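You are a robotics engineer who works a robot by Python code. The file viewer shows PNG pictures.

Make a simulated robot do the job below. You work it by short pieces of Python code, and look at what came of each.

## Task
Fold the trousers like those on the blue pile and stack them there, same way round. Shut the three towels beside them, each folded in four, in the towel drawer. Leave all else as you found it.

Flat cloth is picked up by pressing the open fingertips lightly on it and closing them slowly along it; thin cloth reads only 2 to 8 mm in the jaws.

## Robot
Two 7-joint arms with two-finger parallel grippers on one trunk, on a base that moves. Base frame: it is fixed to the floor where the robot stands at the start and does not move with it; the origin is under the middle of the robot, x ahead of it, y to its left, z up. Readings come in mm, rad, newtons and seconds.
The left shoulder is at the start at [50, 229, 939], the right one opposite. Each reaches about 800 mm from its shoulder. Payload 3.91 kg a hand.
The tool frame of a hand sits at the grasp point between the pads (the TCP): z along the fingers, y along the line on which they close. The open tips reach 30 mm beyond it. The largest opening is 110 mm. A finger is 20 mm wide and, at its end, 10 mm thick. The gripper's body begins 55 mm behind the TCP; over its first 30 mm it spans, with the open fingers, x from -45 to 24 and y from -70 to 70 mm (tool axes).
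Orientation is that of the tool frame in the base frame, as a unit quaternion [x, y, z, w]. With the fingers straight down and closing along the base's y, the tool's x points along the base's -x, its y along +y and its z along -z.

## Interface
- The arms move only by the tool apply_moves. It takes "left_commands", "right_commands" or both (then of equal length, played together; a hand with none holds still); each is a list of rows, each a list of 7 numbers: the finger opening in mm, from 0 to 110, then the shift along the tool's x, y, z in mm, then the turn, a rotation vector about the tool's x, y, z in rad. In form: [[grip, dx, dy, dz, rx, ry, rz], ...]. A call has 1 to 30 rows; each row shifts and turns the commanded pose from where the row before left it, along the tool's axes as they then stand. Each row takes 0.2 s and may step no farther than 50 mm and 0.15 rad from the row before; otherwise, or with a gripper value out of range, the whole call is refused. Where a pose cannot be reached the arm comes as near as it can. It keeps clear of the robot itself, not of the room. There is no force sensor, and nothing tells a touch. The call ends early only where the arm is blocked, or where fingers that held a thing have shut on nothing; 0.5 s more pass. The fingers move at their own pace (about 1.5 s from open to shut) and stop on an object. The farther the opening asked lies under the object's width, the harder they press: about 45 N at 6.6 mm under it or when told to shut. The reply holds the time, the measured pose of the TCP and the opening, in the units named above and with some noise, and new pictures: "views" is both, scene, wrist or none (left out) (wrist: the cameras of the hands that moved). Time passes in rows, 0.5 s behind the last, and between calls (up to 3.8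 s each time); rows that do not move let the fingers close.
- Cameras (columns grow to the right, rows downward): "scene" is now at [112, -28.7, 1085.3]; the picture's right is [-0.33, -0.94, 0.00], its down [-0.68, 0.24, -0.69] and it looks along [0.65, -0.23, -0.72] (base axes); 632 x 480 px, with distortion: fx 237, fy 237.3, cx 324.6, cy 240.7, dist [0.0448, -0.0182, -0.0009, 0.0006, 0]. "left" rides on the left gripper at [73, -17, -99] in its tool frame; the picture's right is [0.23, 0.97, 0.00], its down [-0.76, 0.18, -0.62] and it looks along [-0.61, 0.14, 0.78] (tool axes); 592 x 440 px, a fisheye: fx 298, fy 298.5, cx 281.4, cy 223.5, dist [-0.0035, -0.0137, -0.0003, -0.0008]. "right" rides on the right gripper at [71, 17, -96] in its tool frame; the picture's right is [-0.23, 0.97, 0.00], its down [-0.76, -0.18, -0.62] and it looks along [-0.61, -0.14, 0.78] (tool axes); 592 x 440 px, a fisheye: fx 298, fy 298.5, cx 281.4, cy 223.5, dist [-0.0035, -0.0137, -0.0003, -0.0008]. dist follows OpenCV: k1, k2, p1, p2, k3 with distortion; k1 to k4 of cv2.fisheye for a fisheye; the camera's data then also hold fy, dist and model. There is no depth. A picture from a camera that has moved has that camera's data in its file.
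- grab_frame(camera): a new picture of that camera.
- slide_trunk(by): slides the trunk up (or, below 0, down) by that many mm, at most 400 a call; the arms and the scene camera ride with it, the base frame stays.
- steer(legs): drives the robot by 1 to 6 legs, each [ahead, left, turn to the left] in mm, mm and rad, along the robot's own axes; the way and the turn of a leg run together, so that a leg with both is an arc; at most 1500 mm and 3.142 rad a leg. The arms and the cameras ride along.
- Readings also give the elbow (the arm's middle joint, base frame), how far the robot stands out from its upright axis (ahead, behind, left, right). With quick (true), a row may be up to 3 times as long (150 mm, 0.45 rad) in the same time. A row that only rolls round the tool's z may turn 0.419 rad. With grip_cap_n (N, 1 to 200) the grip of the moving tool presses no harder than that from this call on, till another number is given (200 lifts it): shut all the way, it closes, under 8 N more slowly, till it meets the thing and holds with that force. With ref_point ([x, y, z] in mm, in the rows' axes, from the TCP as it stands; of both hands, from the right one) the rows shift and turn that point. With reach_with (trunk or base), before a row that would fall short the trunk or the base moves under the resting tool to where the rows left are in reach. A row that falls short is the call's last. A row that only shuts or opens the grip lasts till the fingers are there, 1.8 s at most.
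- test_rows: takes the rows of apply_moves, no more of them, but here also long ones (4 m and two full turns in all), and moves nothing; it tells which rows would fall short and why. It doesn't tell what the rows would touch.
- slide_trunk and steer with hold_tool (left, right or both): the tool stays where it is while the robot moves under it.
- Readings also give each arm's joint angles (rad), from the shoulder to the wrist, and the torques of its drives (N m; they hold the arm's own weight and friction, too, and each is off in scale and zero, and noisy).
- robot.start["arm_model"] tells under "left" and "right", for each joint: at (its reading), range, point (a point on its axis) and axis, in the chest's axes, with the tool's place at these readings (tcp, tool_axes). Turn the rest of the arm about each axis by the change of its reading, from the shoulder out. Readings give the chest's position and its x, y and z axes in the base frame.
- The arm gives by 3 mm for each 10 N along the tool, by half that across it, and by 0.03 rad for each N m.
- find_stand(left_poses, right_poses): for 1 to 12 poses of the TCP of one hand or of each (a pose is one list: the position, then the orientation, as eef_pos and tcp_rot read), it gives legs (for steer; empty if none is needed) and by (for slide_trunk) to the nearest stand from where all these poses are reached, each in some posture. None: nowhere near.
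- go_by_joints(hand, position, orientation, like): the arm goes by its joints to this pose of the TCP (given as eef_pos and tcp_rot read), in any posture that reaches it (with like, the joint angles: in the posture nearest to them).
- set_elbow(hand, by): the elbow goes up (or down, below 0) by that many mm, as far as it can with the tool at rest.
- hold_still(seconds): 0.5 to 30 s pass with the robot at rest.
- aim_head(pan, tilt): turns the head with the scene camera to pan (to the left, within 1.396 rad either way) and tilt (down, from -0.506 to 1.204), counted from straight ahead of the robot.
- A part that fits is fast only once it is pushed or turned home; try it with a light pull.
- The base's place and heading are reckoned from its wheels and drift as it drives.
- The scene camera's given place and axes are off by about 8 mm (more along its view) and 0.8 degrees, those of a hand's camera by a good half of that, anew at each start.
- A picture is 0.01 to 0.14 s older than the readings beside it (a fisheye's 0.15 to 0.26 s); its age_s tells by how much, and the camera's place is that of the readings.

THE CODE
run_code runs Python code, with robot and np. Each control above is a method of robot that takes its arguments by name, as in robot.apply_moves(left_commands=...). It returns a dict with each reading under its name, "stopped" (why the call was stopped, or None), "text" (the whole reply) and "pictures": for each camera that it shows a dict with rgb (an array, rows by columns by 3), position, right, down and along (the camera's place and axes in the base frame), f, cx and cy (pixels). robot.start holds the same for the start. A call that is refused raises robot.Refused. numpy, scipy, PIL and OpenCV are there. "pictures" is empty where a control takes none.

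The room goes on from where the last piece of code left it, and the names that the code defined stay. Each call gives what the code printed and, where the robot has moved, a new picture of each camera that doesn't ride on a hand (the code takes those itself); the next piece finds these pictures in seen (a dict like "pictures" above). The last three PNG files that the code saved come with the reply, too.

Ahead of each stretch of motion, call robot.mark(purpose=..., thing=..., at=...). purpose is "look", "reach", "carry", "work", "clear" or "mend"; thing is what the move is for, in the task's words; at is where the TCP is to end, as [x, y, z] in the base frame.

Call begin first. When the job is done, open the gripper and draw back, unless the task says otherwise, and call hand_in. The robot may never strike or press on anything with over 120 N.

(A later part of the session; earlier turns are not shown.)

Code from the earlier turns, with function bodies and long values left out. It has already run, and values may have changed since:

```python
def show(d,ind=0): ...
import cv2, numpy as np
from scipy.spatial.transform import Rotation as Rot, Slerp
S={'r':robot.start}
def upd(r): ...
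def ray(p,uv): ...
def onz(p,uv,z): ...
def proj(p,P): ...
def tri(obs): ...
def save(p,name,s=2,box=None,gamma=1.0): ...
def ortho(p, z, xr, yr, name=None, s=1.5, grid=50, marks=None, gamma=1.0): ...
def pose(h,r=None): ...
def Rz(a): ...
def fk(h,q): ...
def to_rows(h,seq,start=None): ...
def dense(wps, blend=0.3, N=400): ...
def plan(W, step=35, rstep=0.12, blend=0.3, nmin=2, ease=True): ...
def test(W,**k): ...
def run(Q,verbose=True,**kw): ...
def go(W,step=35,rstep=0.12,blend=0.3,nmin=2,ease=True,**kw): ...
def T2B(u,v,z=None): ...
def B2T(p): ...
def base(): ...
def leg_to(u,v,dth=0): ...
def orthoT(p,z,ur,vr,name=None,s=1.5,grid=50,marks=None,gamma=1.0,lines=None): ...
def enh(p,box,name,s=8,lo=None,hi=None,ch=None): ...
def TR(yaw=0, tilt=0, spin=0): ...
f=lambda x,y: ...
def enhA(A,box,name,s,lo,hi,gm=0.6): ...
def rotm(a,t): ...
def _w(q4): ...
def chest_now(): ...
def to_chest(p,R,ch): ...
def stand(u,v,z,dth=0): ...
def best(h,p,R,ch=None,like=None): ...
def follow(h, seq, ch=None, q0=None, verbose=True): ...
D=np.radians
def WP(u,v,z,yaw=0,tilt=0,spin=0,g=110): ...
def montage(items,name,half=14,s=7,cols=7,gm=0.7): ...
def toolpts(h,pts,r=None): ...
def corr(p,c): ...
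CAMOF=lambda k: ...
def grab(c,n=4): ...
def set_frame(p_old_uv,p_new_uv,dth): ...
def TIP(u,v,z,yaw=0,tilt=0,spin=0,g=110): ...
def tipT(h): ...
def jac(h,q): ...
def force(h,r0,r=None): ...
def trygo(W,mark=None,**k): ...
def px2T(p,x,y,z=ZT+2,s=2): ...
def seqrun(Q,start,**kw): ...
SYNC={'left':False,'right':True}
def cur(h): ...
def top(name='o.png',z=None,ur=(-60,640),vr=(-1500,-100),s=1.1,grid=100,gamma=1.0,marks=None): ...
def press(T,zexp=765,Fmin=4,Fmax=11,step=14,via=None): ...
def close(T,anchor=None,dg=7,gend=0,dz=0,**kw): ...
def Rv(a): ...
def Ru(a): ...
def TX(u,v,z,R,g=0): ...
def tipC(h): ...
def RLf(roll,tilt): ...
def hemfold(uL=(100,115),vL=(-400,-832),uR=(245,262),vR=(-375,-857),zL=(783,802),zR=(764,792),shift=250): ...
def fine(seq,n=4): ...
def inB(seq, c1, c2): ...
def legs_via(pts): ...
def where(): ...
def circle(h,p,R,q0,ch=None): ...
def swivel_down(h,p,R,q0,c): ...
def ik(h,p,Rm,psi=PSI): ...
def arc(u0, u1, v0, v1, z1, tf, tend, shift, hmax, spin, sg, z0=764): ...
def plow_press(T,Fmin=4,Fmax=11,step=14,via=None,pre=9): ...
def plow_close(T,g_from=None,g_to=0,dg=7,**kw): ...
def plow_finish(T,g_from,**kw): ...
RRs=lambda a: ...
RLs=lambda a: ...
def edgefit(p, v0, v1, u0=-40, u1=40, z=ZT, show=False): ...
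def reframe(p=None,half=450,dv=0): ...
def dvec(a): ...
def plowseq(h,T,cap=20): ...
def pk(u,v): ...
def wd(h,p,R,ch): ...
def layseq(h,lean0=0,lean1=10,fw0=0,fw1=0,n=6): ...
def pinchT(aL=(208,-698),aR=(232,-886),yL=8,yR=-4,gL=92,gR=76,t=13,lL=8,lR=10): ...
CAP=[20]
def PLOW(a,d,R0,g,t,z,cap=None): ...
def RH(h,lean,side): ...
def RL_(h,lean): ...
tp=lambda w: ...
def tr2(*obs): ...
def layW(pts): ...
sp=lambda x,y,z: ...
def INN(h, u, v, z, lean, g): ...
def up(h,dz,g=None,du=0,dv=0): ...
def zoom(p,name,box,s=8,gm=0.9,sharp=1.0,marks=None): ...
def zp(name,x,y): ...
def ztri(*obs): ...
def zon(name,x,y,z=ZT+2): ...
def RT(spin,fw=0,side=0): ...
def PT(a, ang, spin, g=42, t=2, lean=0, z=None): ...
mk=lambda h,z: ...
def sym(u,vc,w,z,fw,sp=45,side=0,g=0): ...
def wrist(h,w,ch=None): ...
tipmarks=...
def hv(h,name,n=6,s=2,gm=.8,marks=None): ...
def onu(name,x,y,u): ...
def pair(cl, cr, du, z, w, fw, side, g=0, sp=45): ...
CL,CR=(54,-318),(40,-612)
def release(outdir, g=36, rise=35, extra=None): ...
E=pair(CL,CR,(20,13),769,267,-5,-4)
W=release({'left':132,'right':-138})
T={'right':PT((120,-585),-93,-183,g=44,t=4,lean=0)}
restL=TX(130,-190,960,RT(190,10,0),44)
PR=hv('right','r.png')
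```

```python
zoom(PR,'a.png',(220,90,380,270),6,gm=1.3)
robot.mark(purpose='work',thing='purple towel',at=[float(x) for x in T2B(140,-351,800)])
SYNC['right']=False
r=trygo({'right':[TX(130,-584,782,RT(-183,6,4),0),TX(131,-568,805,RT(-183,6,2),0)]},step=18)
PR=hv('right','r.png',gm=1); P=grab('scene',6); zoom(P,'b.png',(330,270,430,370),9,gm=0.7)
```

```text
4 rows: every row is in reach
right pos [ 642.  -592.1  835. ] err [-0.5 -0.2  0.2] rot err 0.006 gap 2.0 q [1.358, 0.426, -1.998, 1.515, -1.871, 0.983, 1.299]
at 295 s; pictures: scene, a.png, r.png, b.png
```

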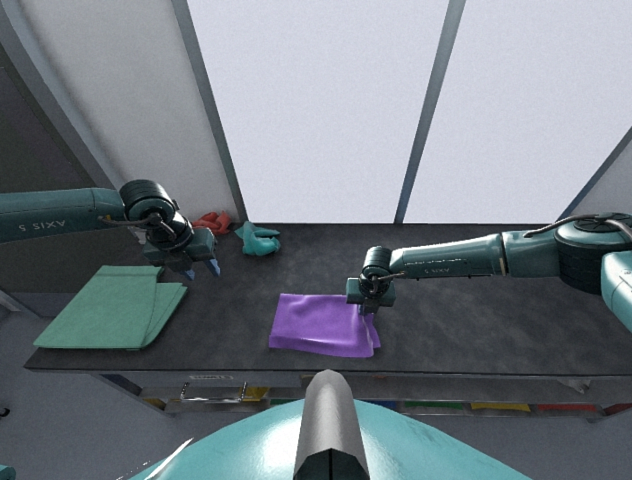

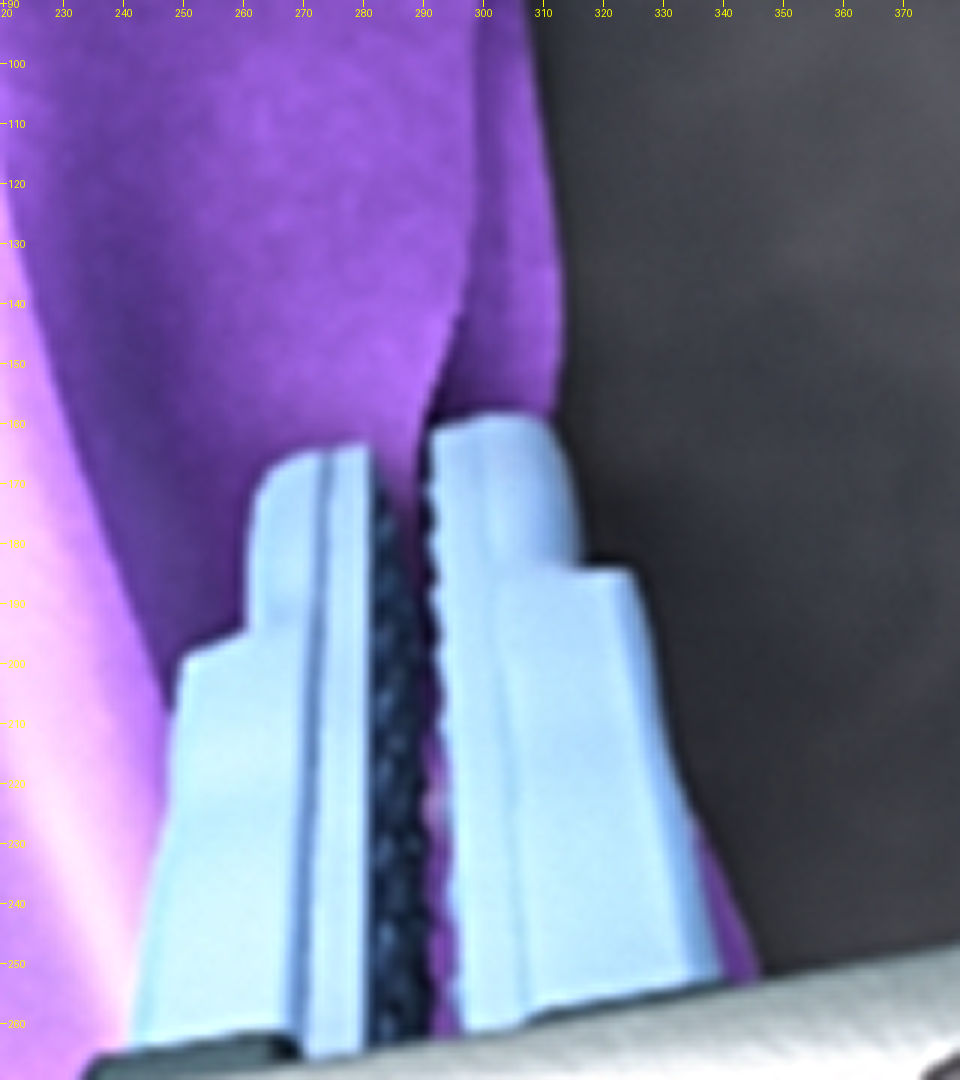

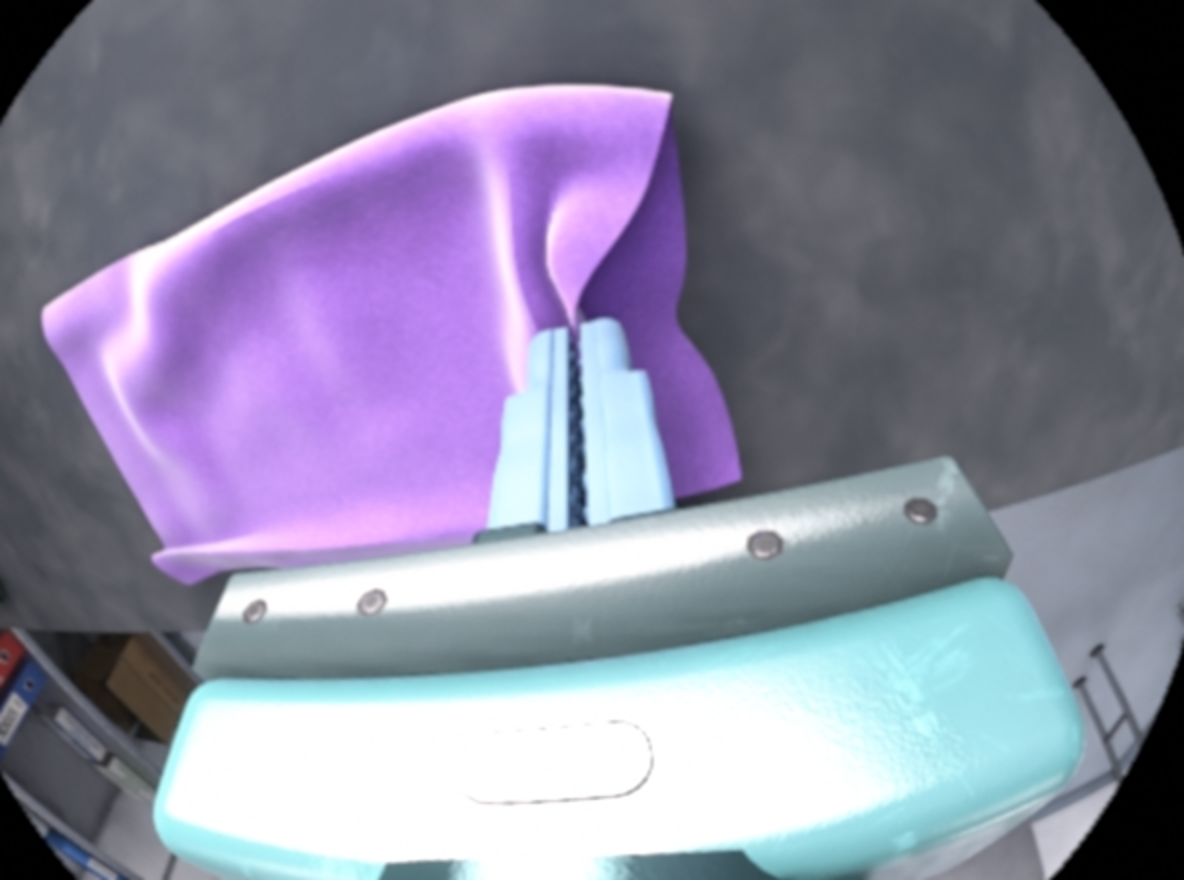

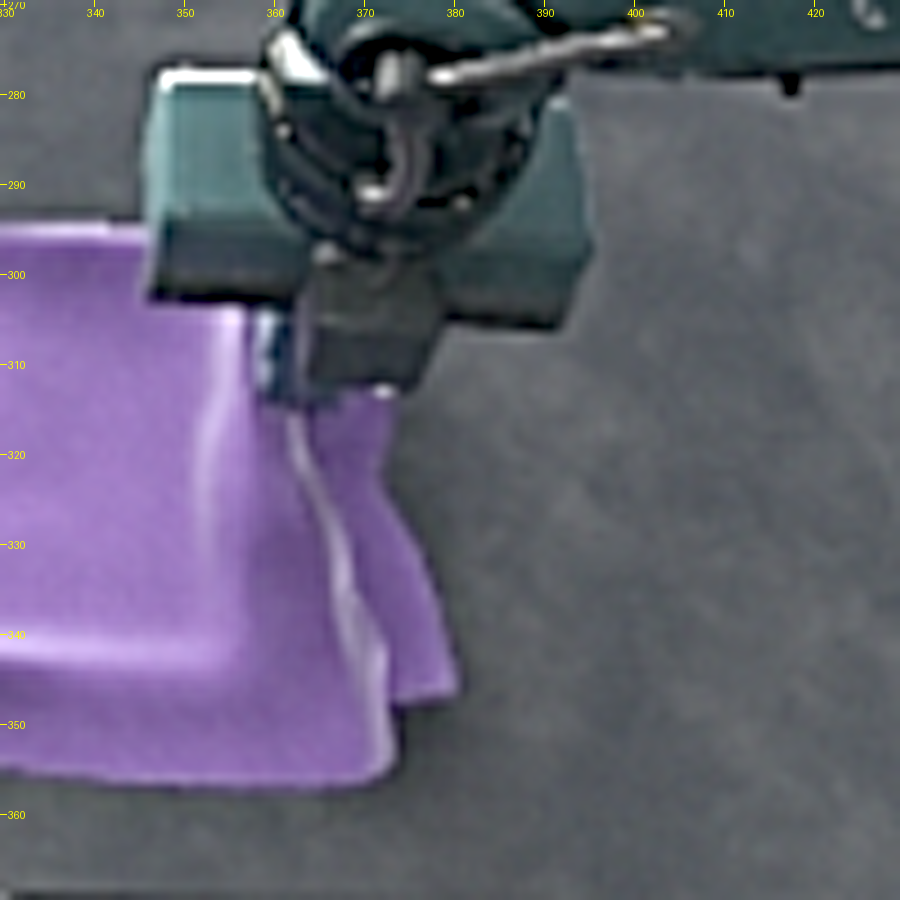

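```python
def PLOW(a,d,R0,g,t,z,cap=None):
    # inner pad edge at a, height z; tilt so that the outer finger's heel just clears the table
    dB=np.r_[T2B(*d)-T2B(0,0),0]; ang=min(D(CAP[0] if cap is None else cap),np.arctan2(max(t-0.5,0),max(g,1)+8))
    ax=np.cross([0,0,1.],dB); R=Rot.from_rotvec(ax*ang)*R0
    sy=np.sign(R0.apply([0,1,0])@dB); xz=R0.apply([1,0,0])[2]
    return (T2B(a[0],a[1],z+10*abs(xz))-R.apply([0,-sy*max(g,4)/2,30.]),R,g)
CAP[0]=9
robot.mark(purpose='mend',thing='purple towel',at=[float(x) for x in T2B(122,-600,800)])
T={'right':PT((122,-579),-93,-183,g=54,t=4.3)}
r=trygo({'right':[TX(130,-600,788,RT(-183,3,2),0),TX(129,-616,774,RT(-183,2,2),0)]},step=18)
r=trygo({'right':[TX(129,-618,779,RT(-183,1,2),22),mk('right',785)]},step=6,ease=False)
PR=hv('right','r.png',gm=1,marks=tipmarks('right')); P=grab('scene',6); zoom(P,'b.png',(330,270,430,370),9,gm=0.7)
```

```text
5 rows: every row is in reach
right pos [ 634.5 -638.7  805.2] err [0.4 0.5 1.2] rot err 0.009 gap 2.0 q [1.299, 0.501, -1.998, 1.431, -1.785, 0.937, 1.11]
4 rows: every row is in reach
right pos [ 628.7 -628.4  813. ] err [ 0.3  0.3 -0.3] rot err 0.003 gap 53.8 q [1.306, 0.503, -1.979, 1.452, -1.738, 0.965, 1.1]
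at 297 s; pictures: scene, r.png, b.png
```

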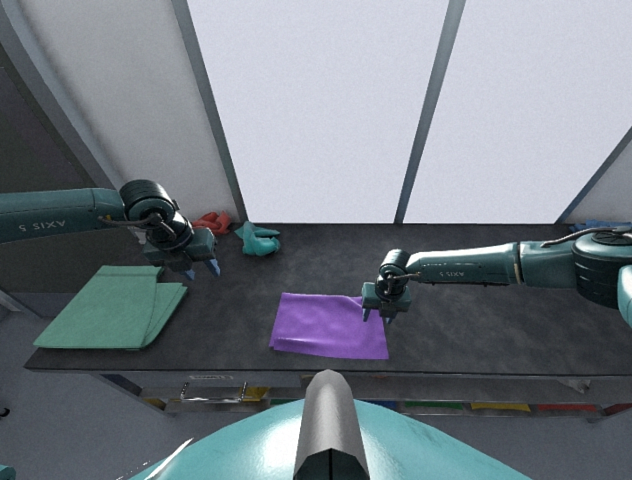

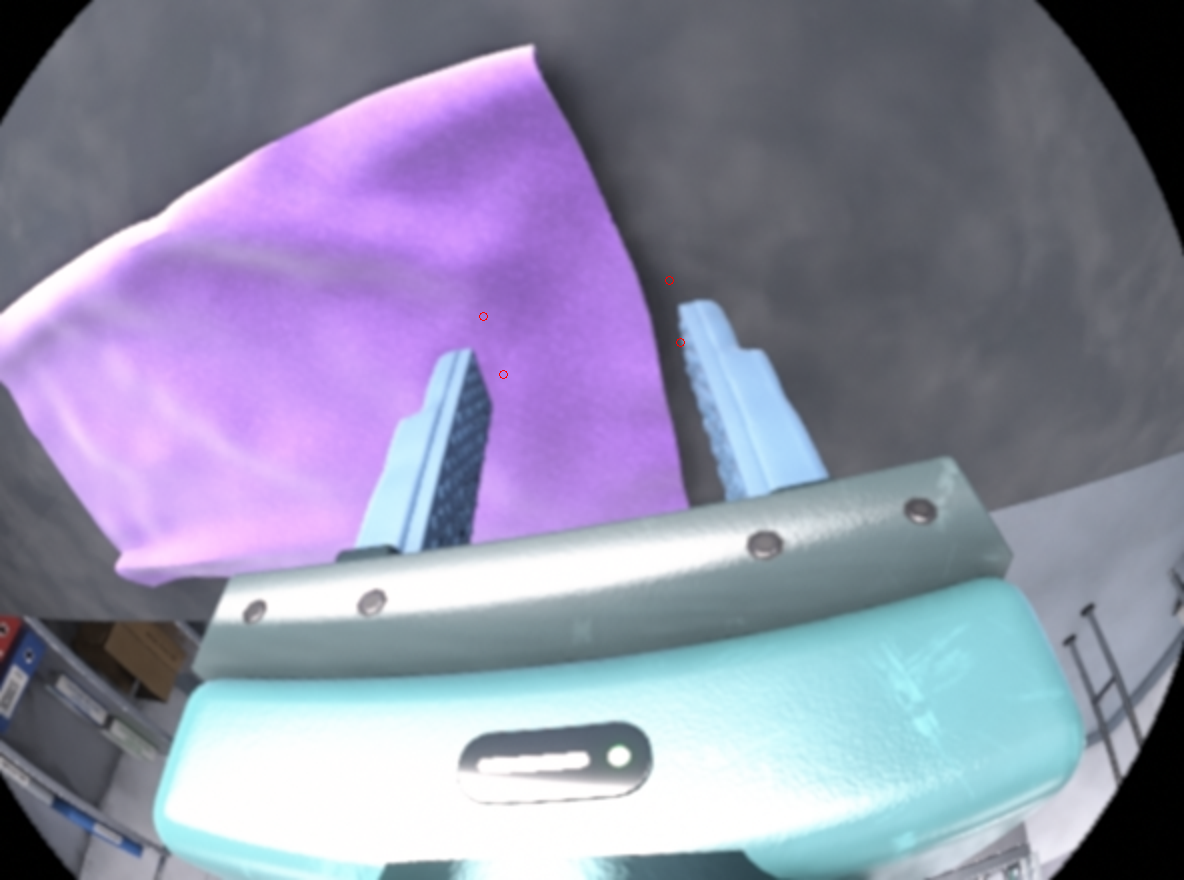

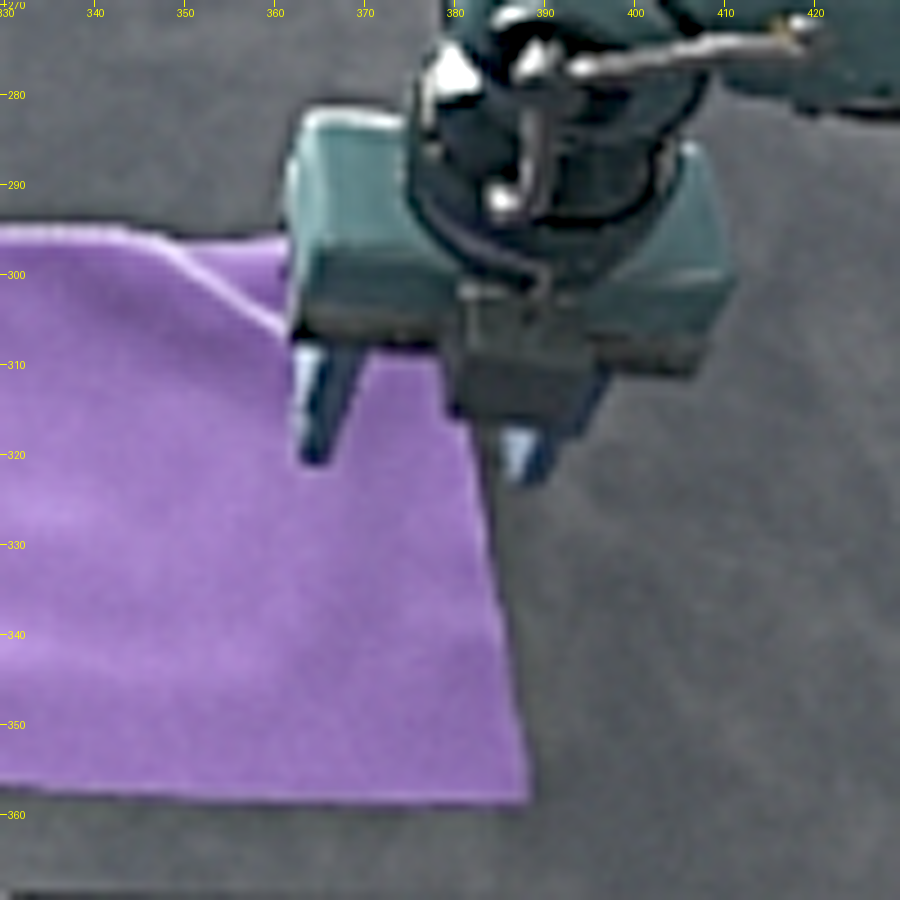

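```python
orthoT(P,765,(-20,260),(-680,-280),'o.png',s=2.8,grid=50,gamma=0.7)
PL=hv('left','l.png',gm=1)
print([zon('r.png',x,y,766)[:2].tolist() for x,y in [(533,45),(600,190),(650,310),(688,500)]])
```

```text
[[200.3, -617.0], [159.2, -621.8], [122.5, -626.2], [48.3, -624.2]]
at 297 s; pictures: o.png, l.png
```

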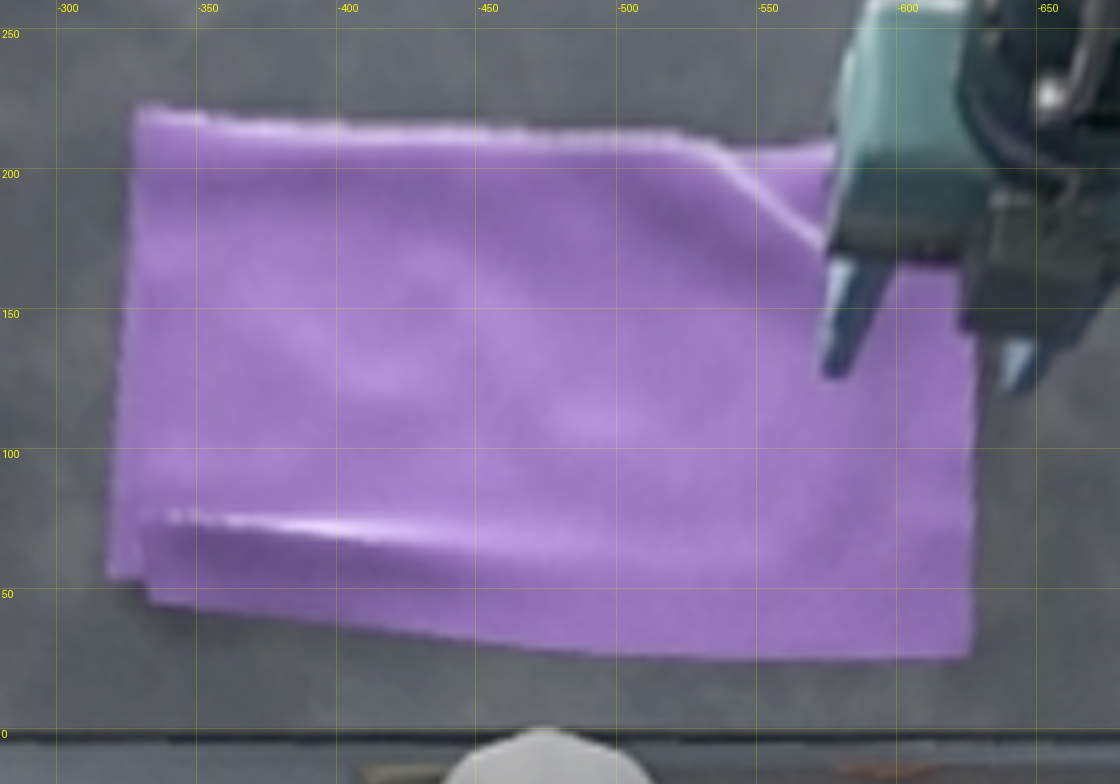

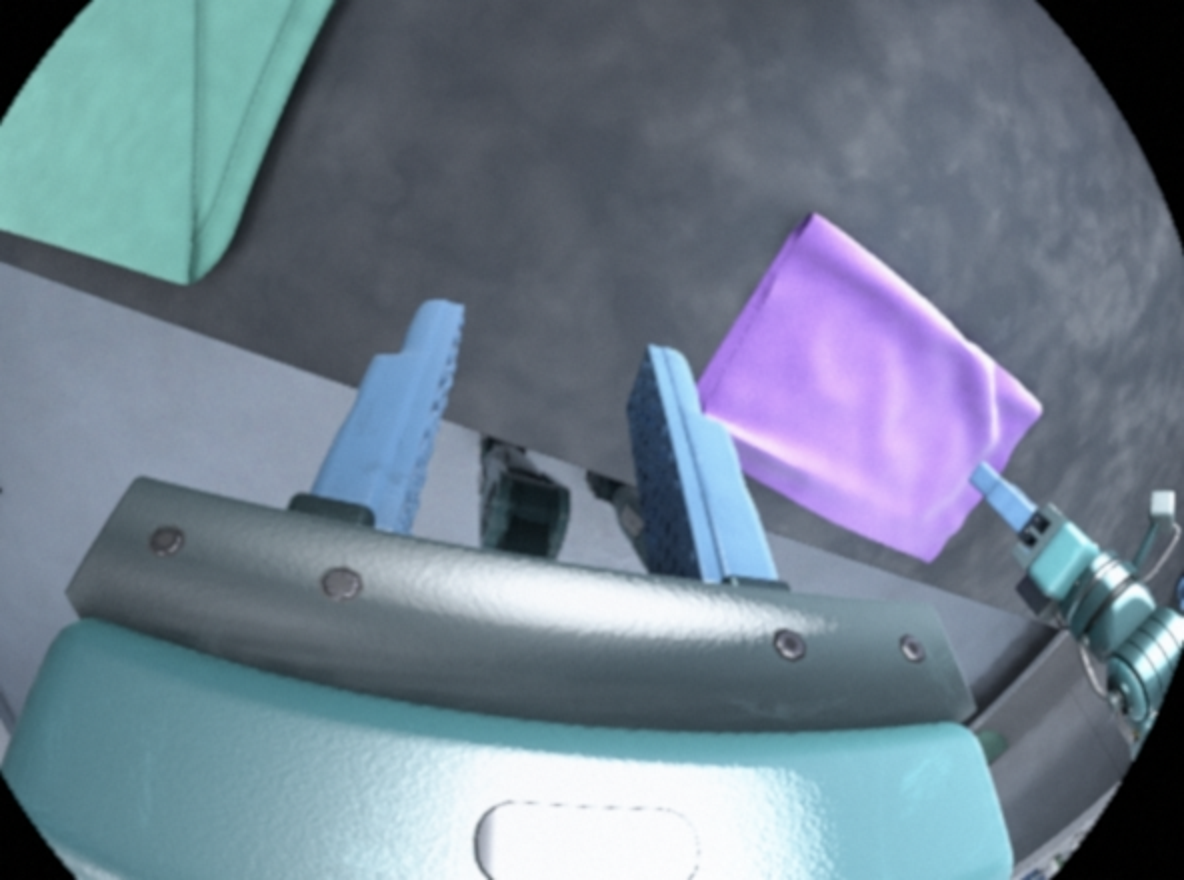

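```python
T={'right':PT((118,-571),-92,-182,g=65,t=4.3)}
plow_press(T,pre=5,step=20,Fmin=6,Fmax=14)
r=plow_close(T,g_to=24,dg=7,grip_cap_n=25)
PR=hv('right','a.png',gm=1)
r=plow_finish(T,g_from=24,dg=6)
PR=hv('right','r.png',gm=1)
```

```text
2 rows: every row is in reach
right dz -3 lag [ 0.4 -0.5  1.5] [ 0.7 -0.7  3.9]
right dz -4.5 lag [ 0.4 -0.4  2.9] [-0.1 -1.5  7.7]
right tip [ 118.9 -589.1  765.9] [ -0.6 -10.9   9.2] gap 29.2
right tip [ 118.6 -574.4  766.1] [ 0.9 -4.7  5.2] gap 2.7
at 303 s; pictures: scene, a.png, r.png
```

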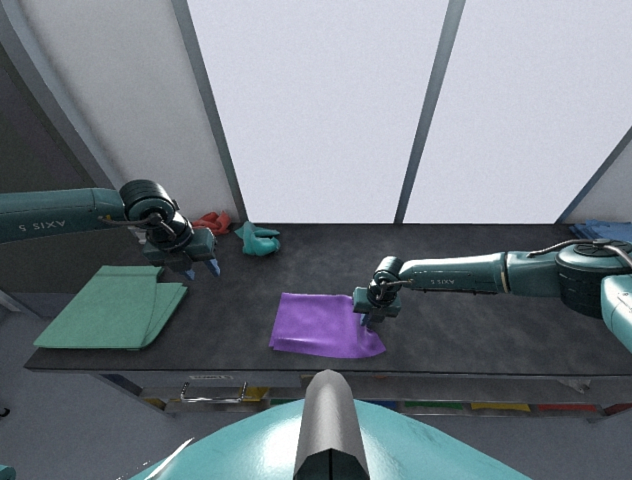

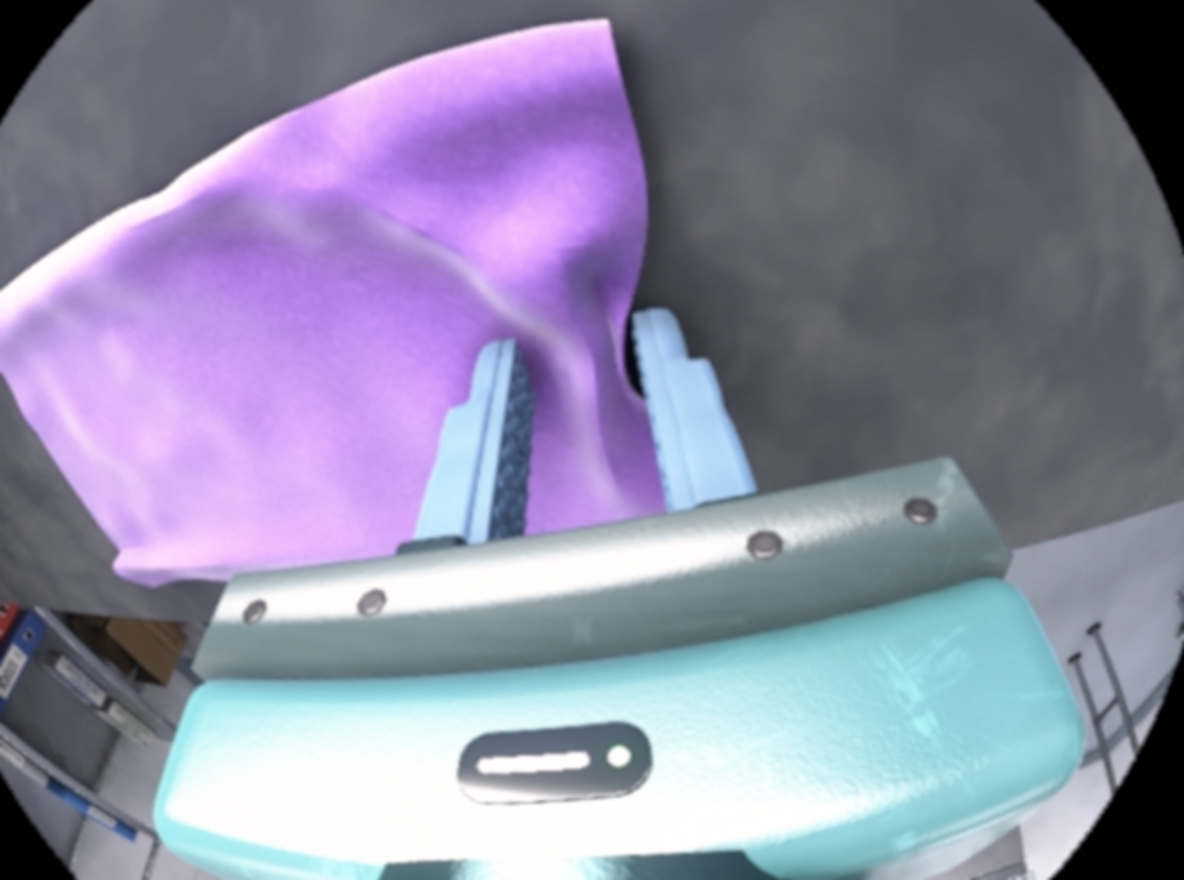

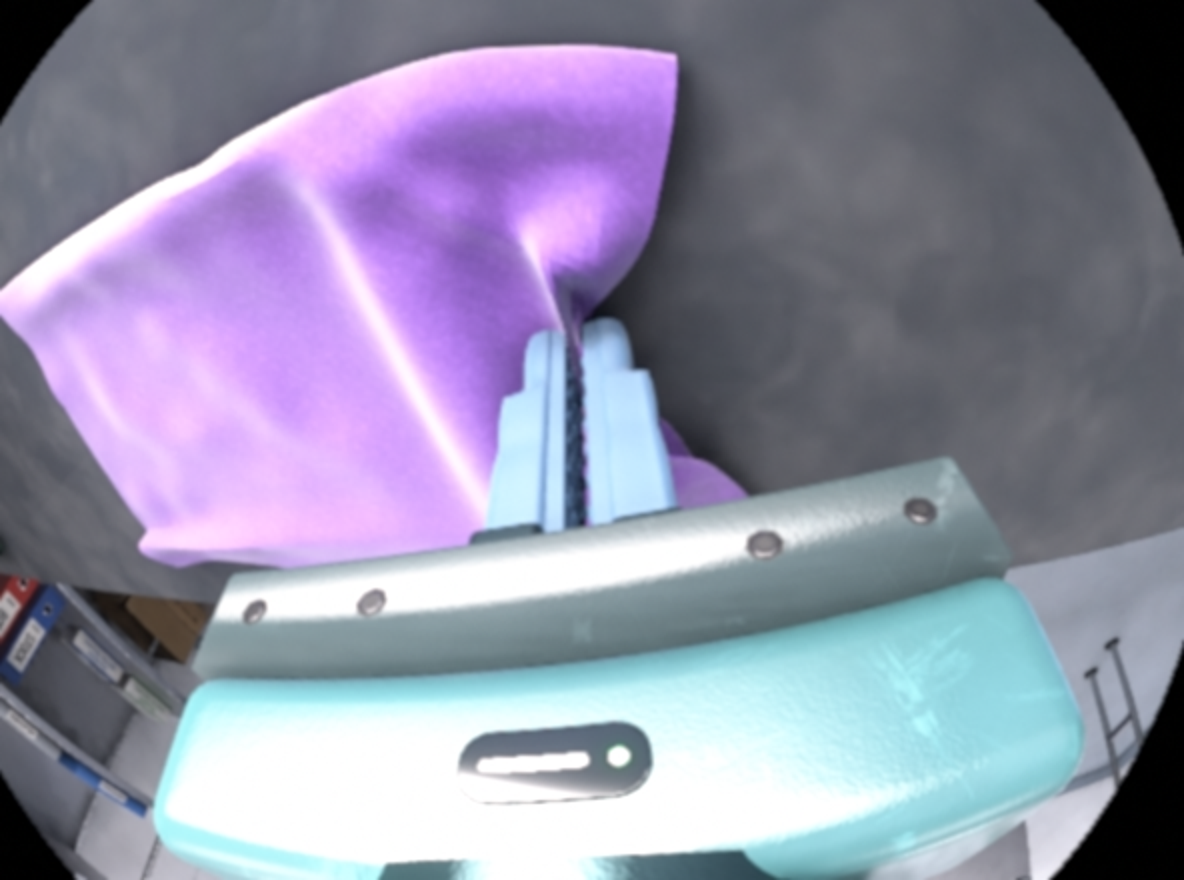

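```python
robot.mark(purpose='work',thing='purple towel',at=[float(x) for x in T2B(132,-361,800)])
SYNC['right']=False
r=trygo({'right':[TX(119,-578,782,RT(-182,0,6),0),TX(120,-566,812,RT(-182,2,3),0)]},step=18)
PR=hv('right','r.png',gm=1); P=grab('scene',6); zoom(P,'b.png',(330,270,430,370),9,gm=0.7)
```

```text
4 rows: every row is in reach
right pos [ 633.4 -589.2  842.1] err [-0.5 -0.3  0.2] rot err 0.005 gap 2.7 q [1.367, 0.438, -1.977, 1.517, -1.765, 1.009, 1.213]
at 304 s; pictures: scene, r.png, b.png
```

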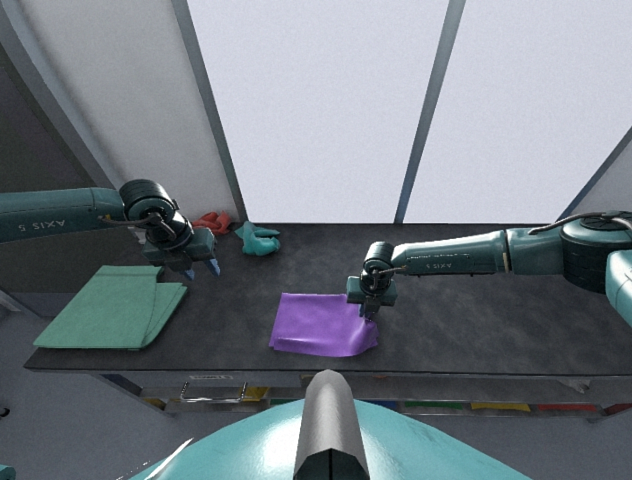

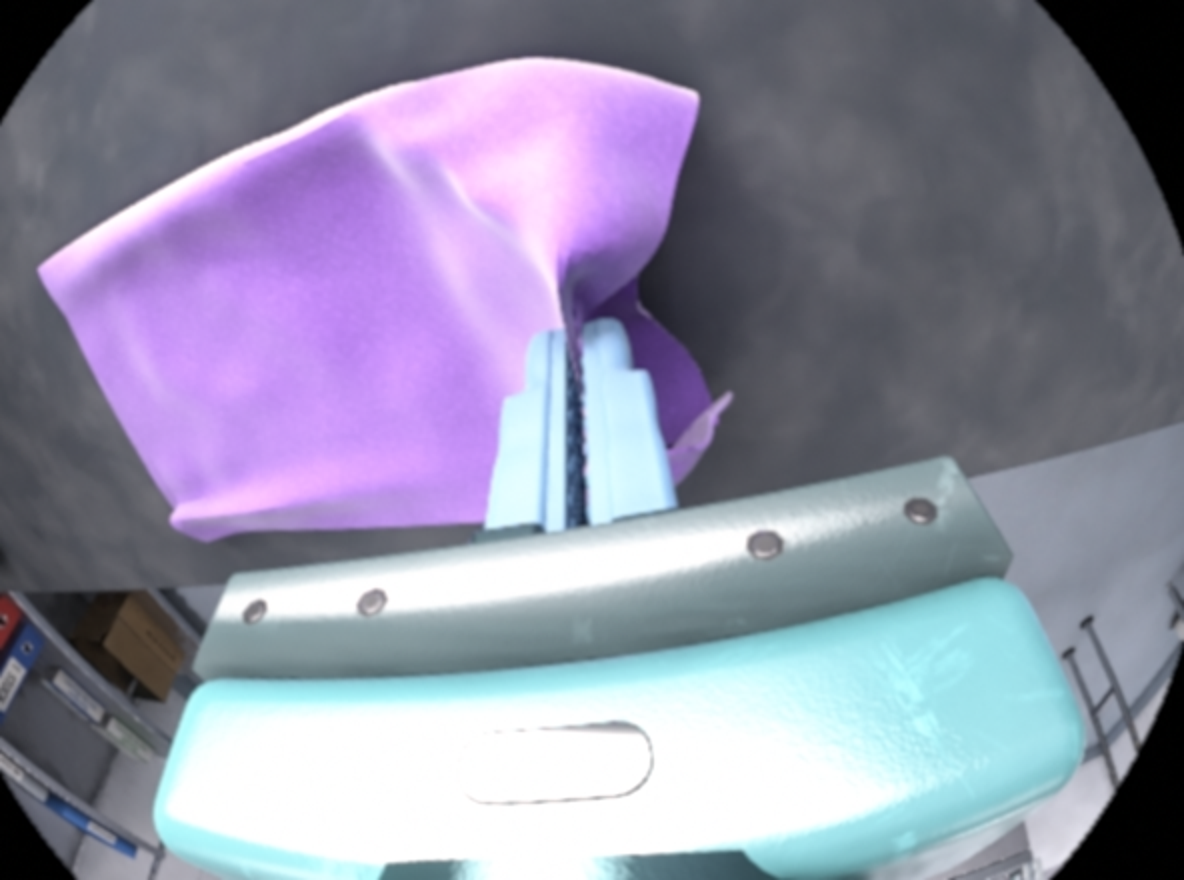

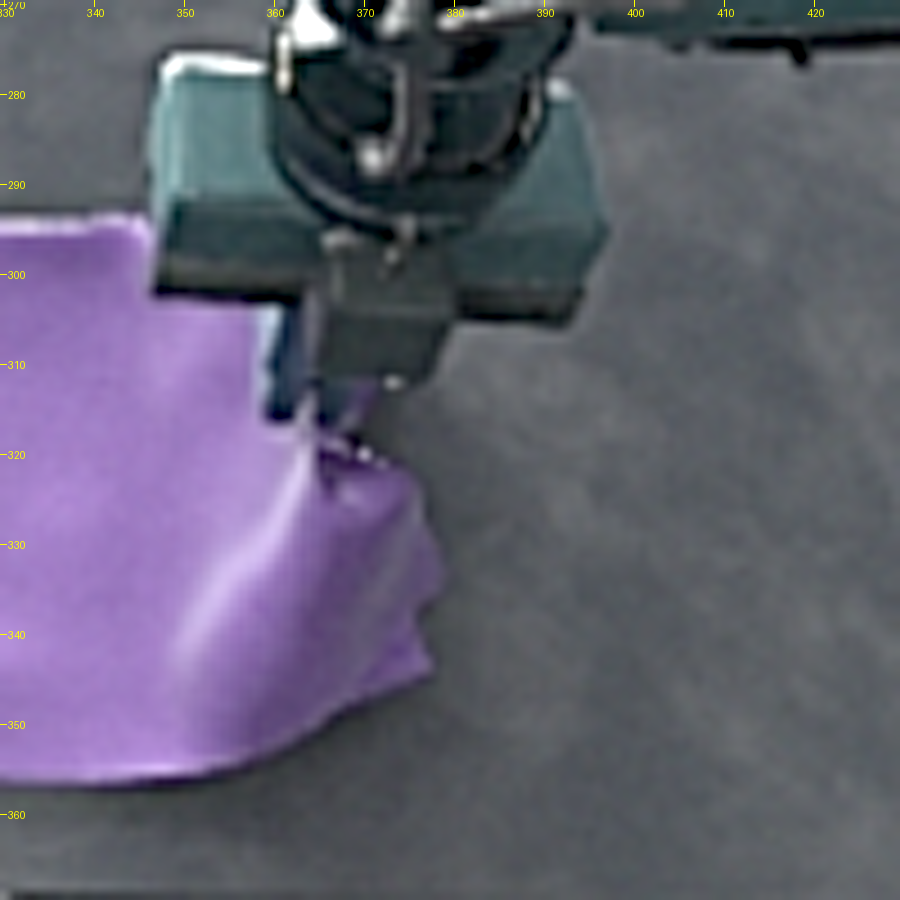

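```python
print(where(), tipC('right'), tipC('left'), S['r']['right_finger_gap'])
PR=grab('right',10); zoom(PR,'a.png',(180,10,400,280),4.5,gm=0.8)
PL=grab('left',10); zoom(PL,'b.png',(330,90,560,310),5,gm=1.2)
P=grab('scene',10); orthoT(P,765,(-20,260),(-680,-280),'o.png',s=2.8,grid=50,gamma=0.7)
```

```text
[-3.4190e+02 -4.7160e+02  3.0000e-01  1.2439e+03] [ 119.6 -566.2  812.2] [ 131.  -189.7  959.8] 2.7
at 304 s; pictures: a.png, b.png, o.png
```

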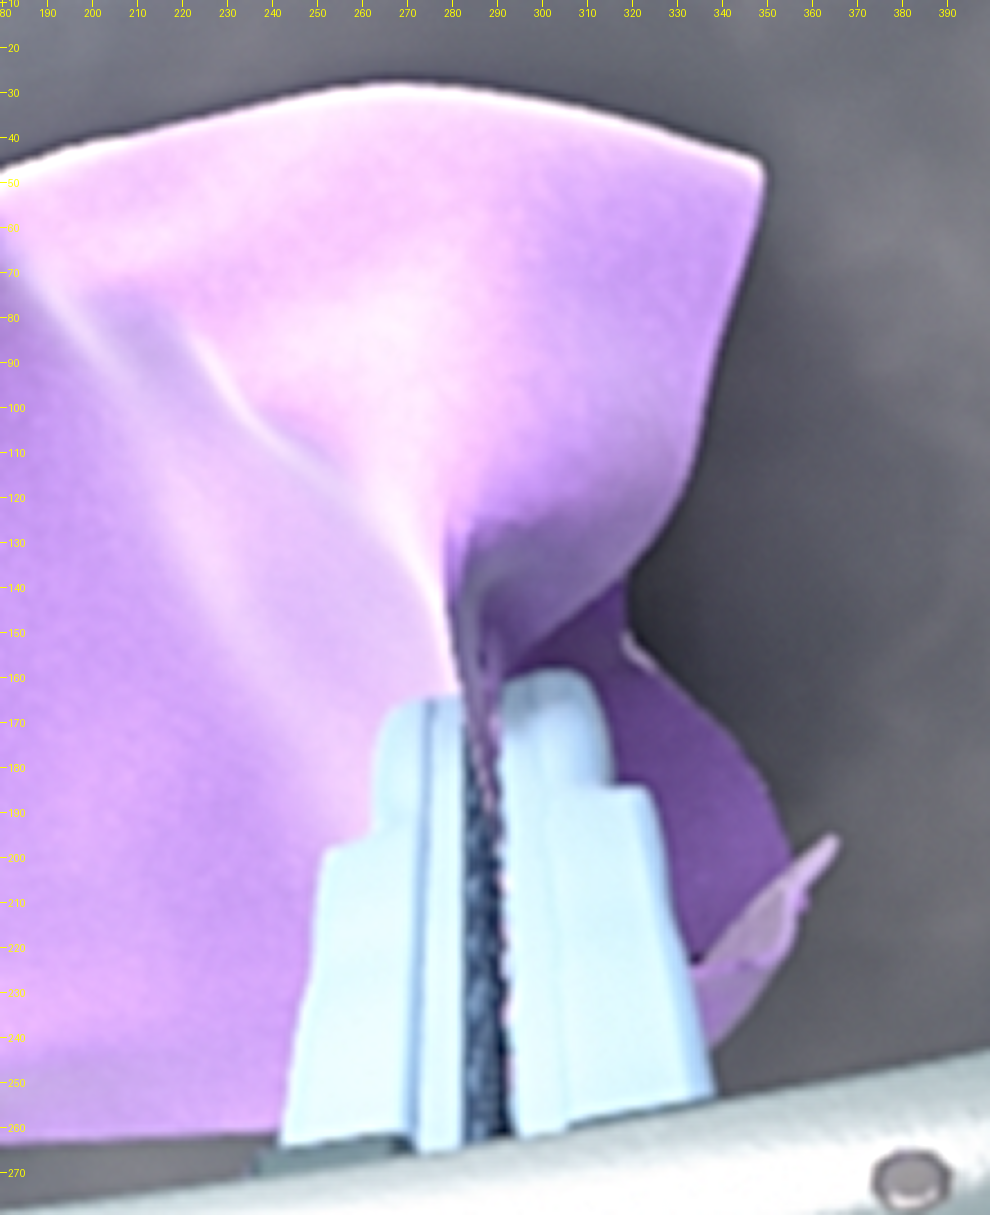

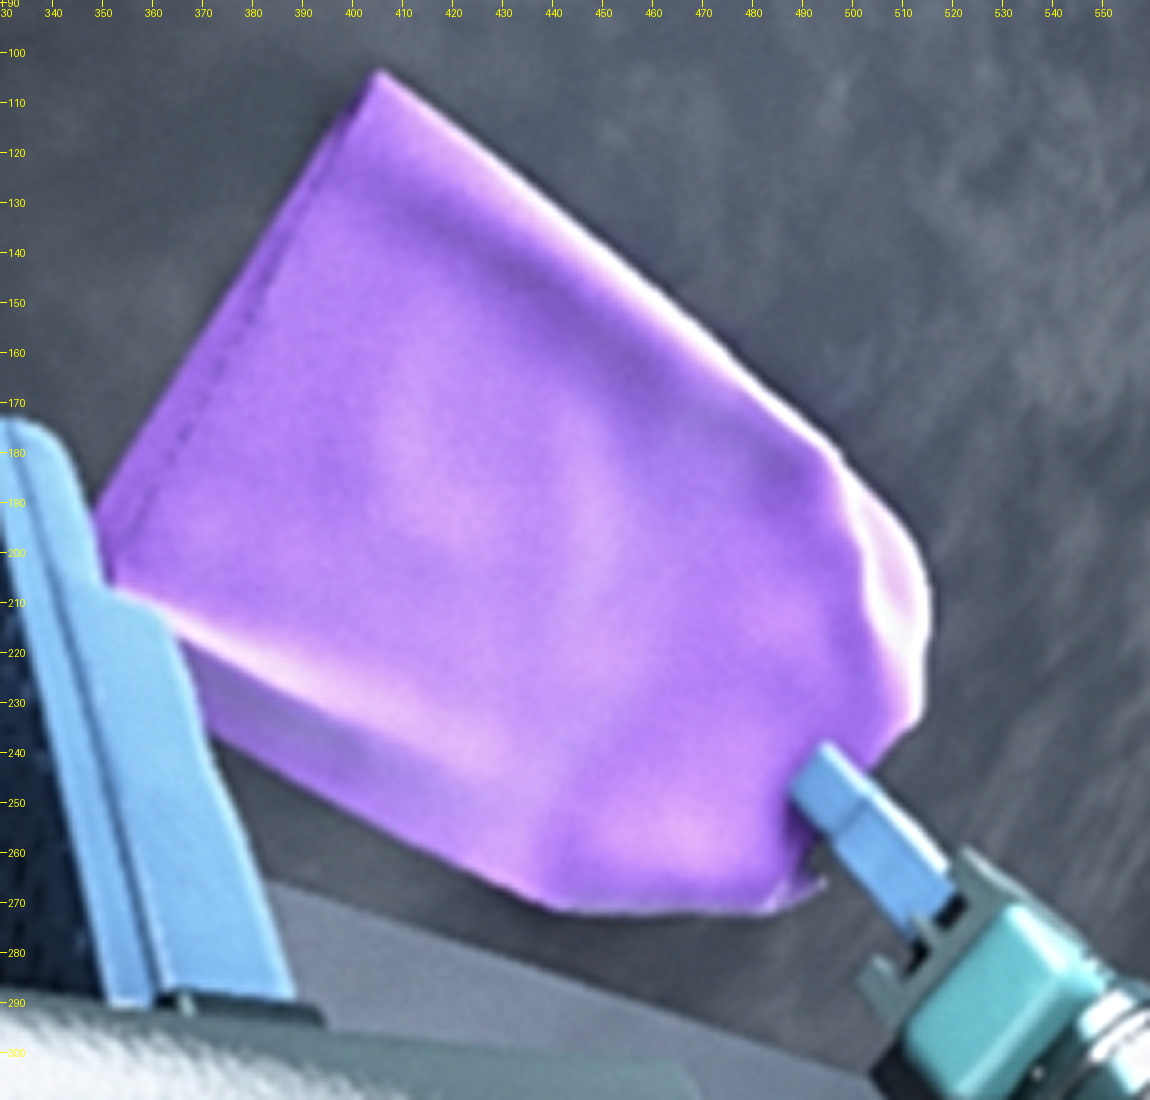

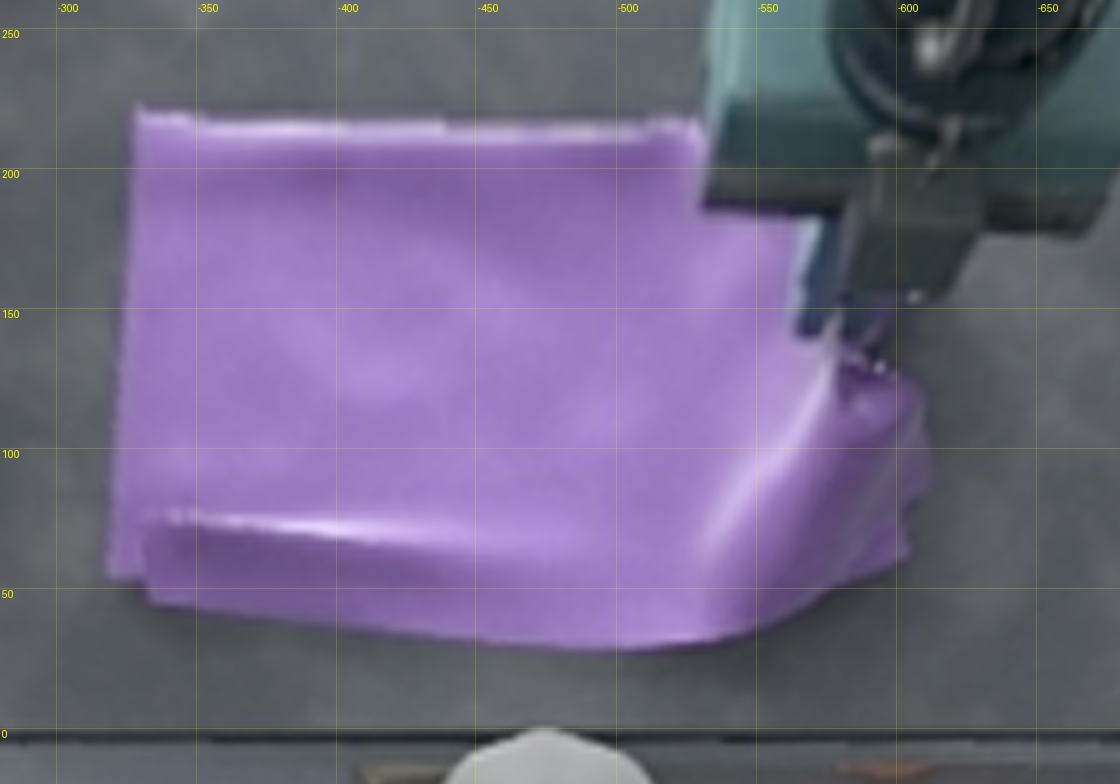

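```python
robot.mark(purpose='mend',thing='purple towel',at=[float(x) for x in T2B(120,-590,800)])
SYNC['right']=True
r=trygo({'right':[TX(120,-578,790,RT(-182,0,3),0),TX(120,-583,772,RT(-182,0,2),0)]},step=18)
r=trygo({'right':[TX(120,-600,772,RT(-182,0,1),36),TX(120,-613,775,RT(-182,0,1),62),TX(120,-590,805,RT(-182,0,1),62)]},step=9,ease=False)
PR=hv('right','r.png',gm=1.2); P=grab('scene',8); orthoT(P,765,(-20,260),(-680,-280),'o.png',s=2.8,grid=50,gamma=0.7)
PL=grab('left',10); zoom(PL,'b.png',(330,90,560,310),5,gm=1.4)
```

```text
4 rows: every row is in reach
right pos [ 632.4 -606.1  801.7] err [ 0.3 -0.8 -0.3] rot err 0.005 gap 2.7 q [1.286, 0.415, -1.991, 1.391, -1.745, 0.979, 1.115]
8 rows: every row is in reach
right pos [ 629.9 -611.   835.4] err [-1.1  0.7  0.4] rot err 0.001 gap 61.6 q [1.353, 0.461, -1.976, 1.489, -1.738, 1.045, 1.154]
at 307 s; pictures: scene, r.png, o.png, b.png
```

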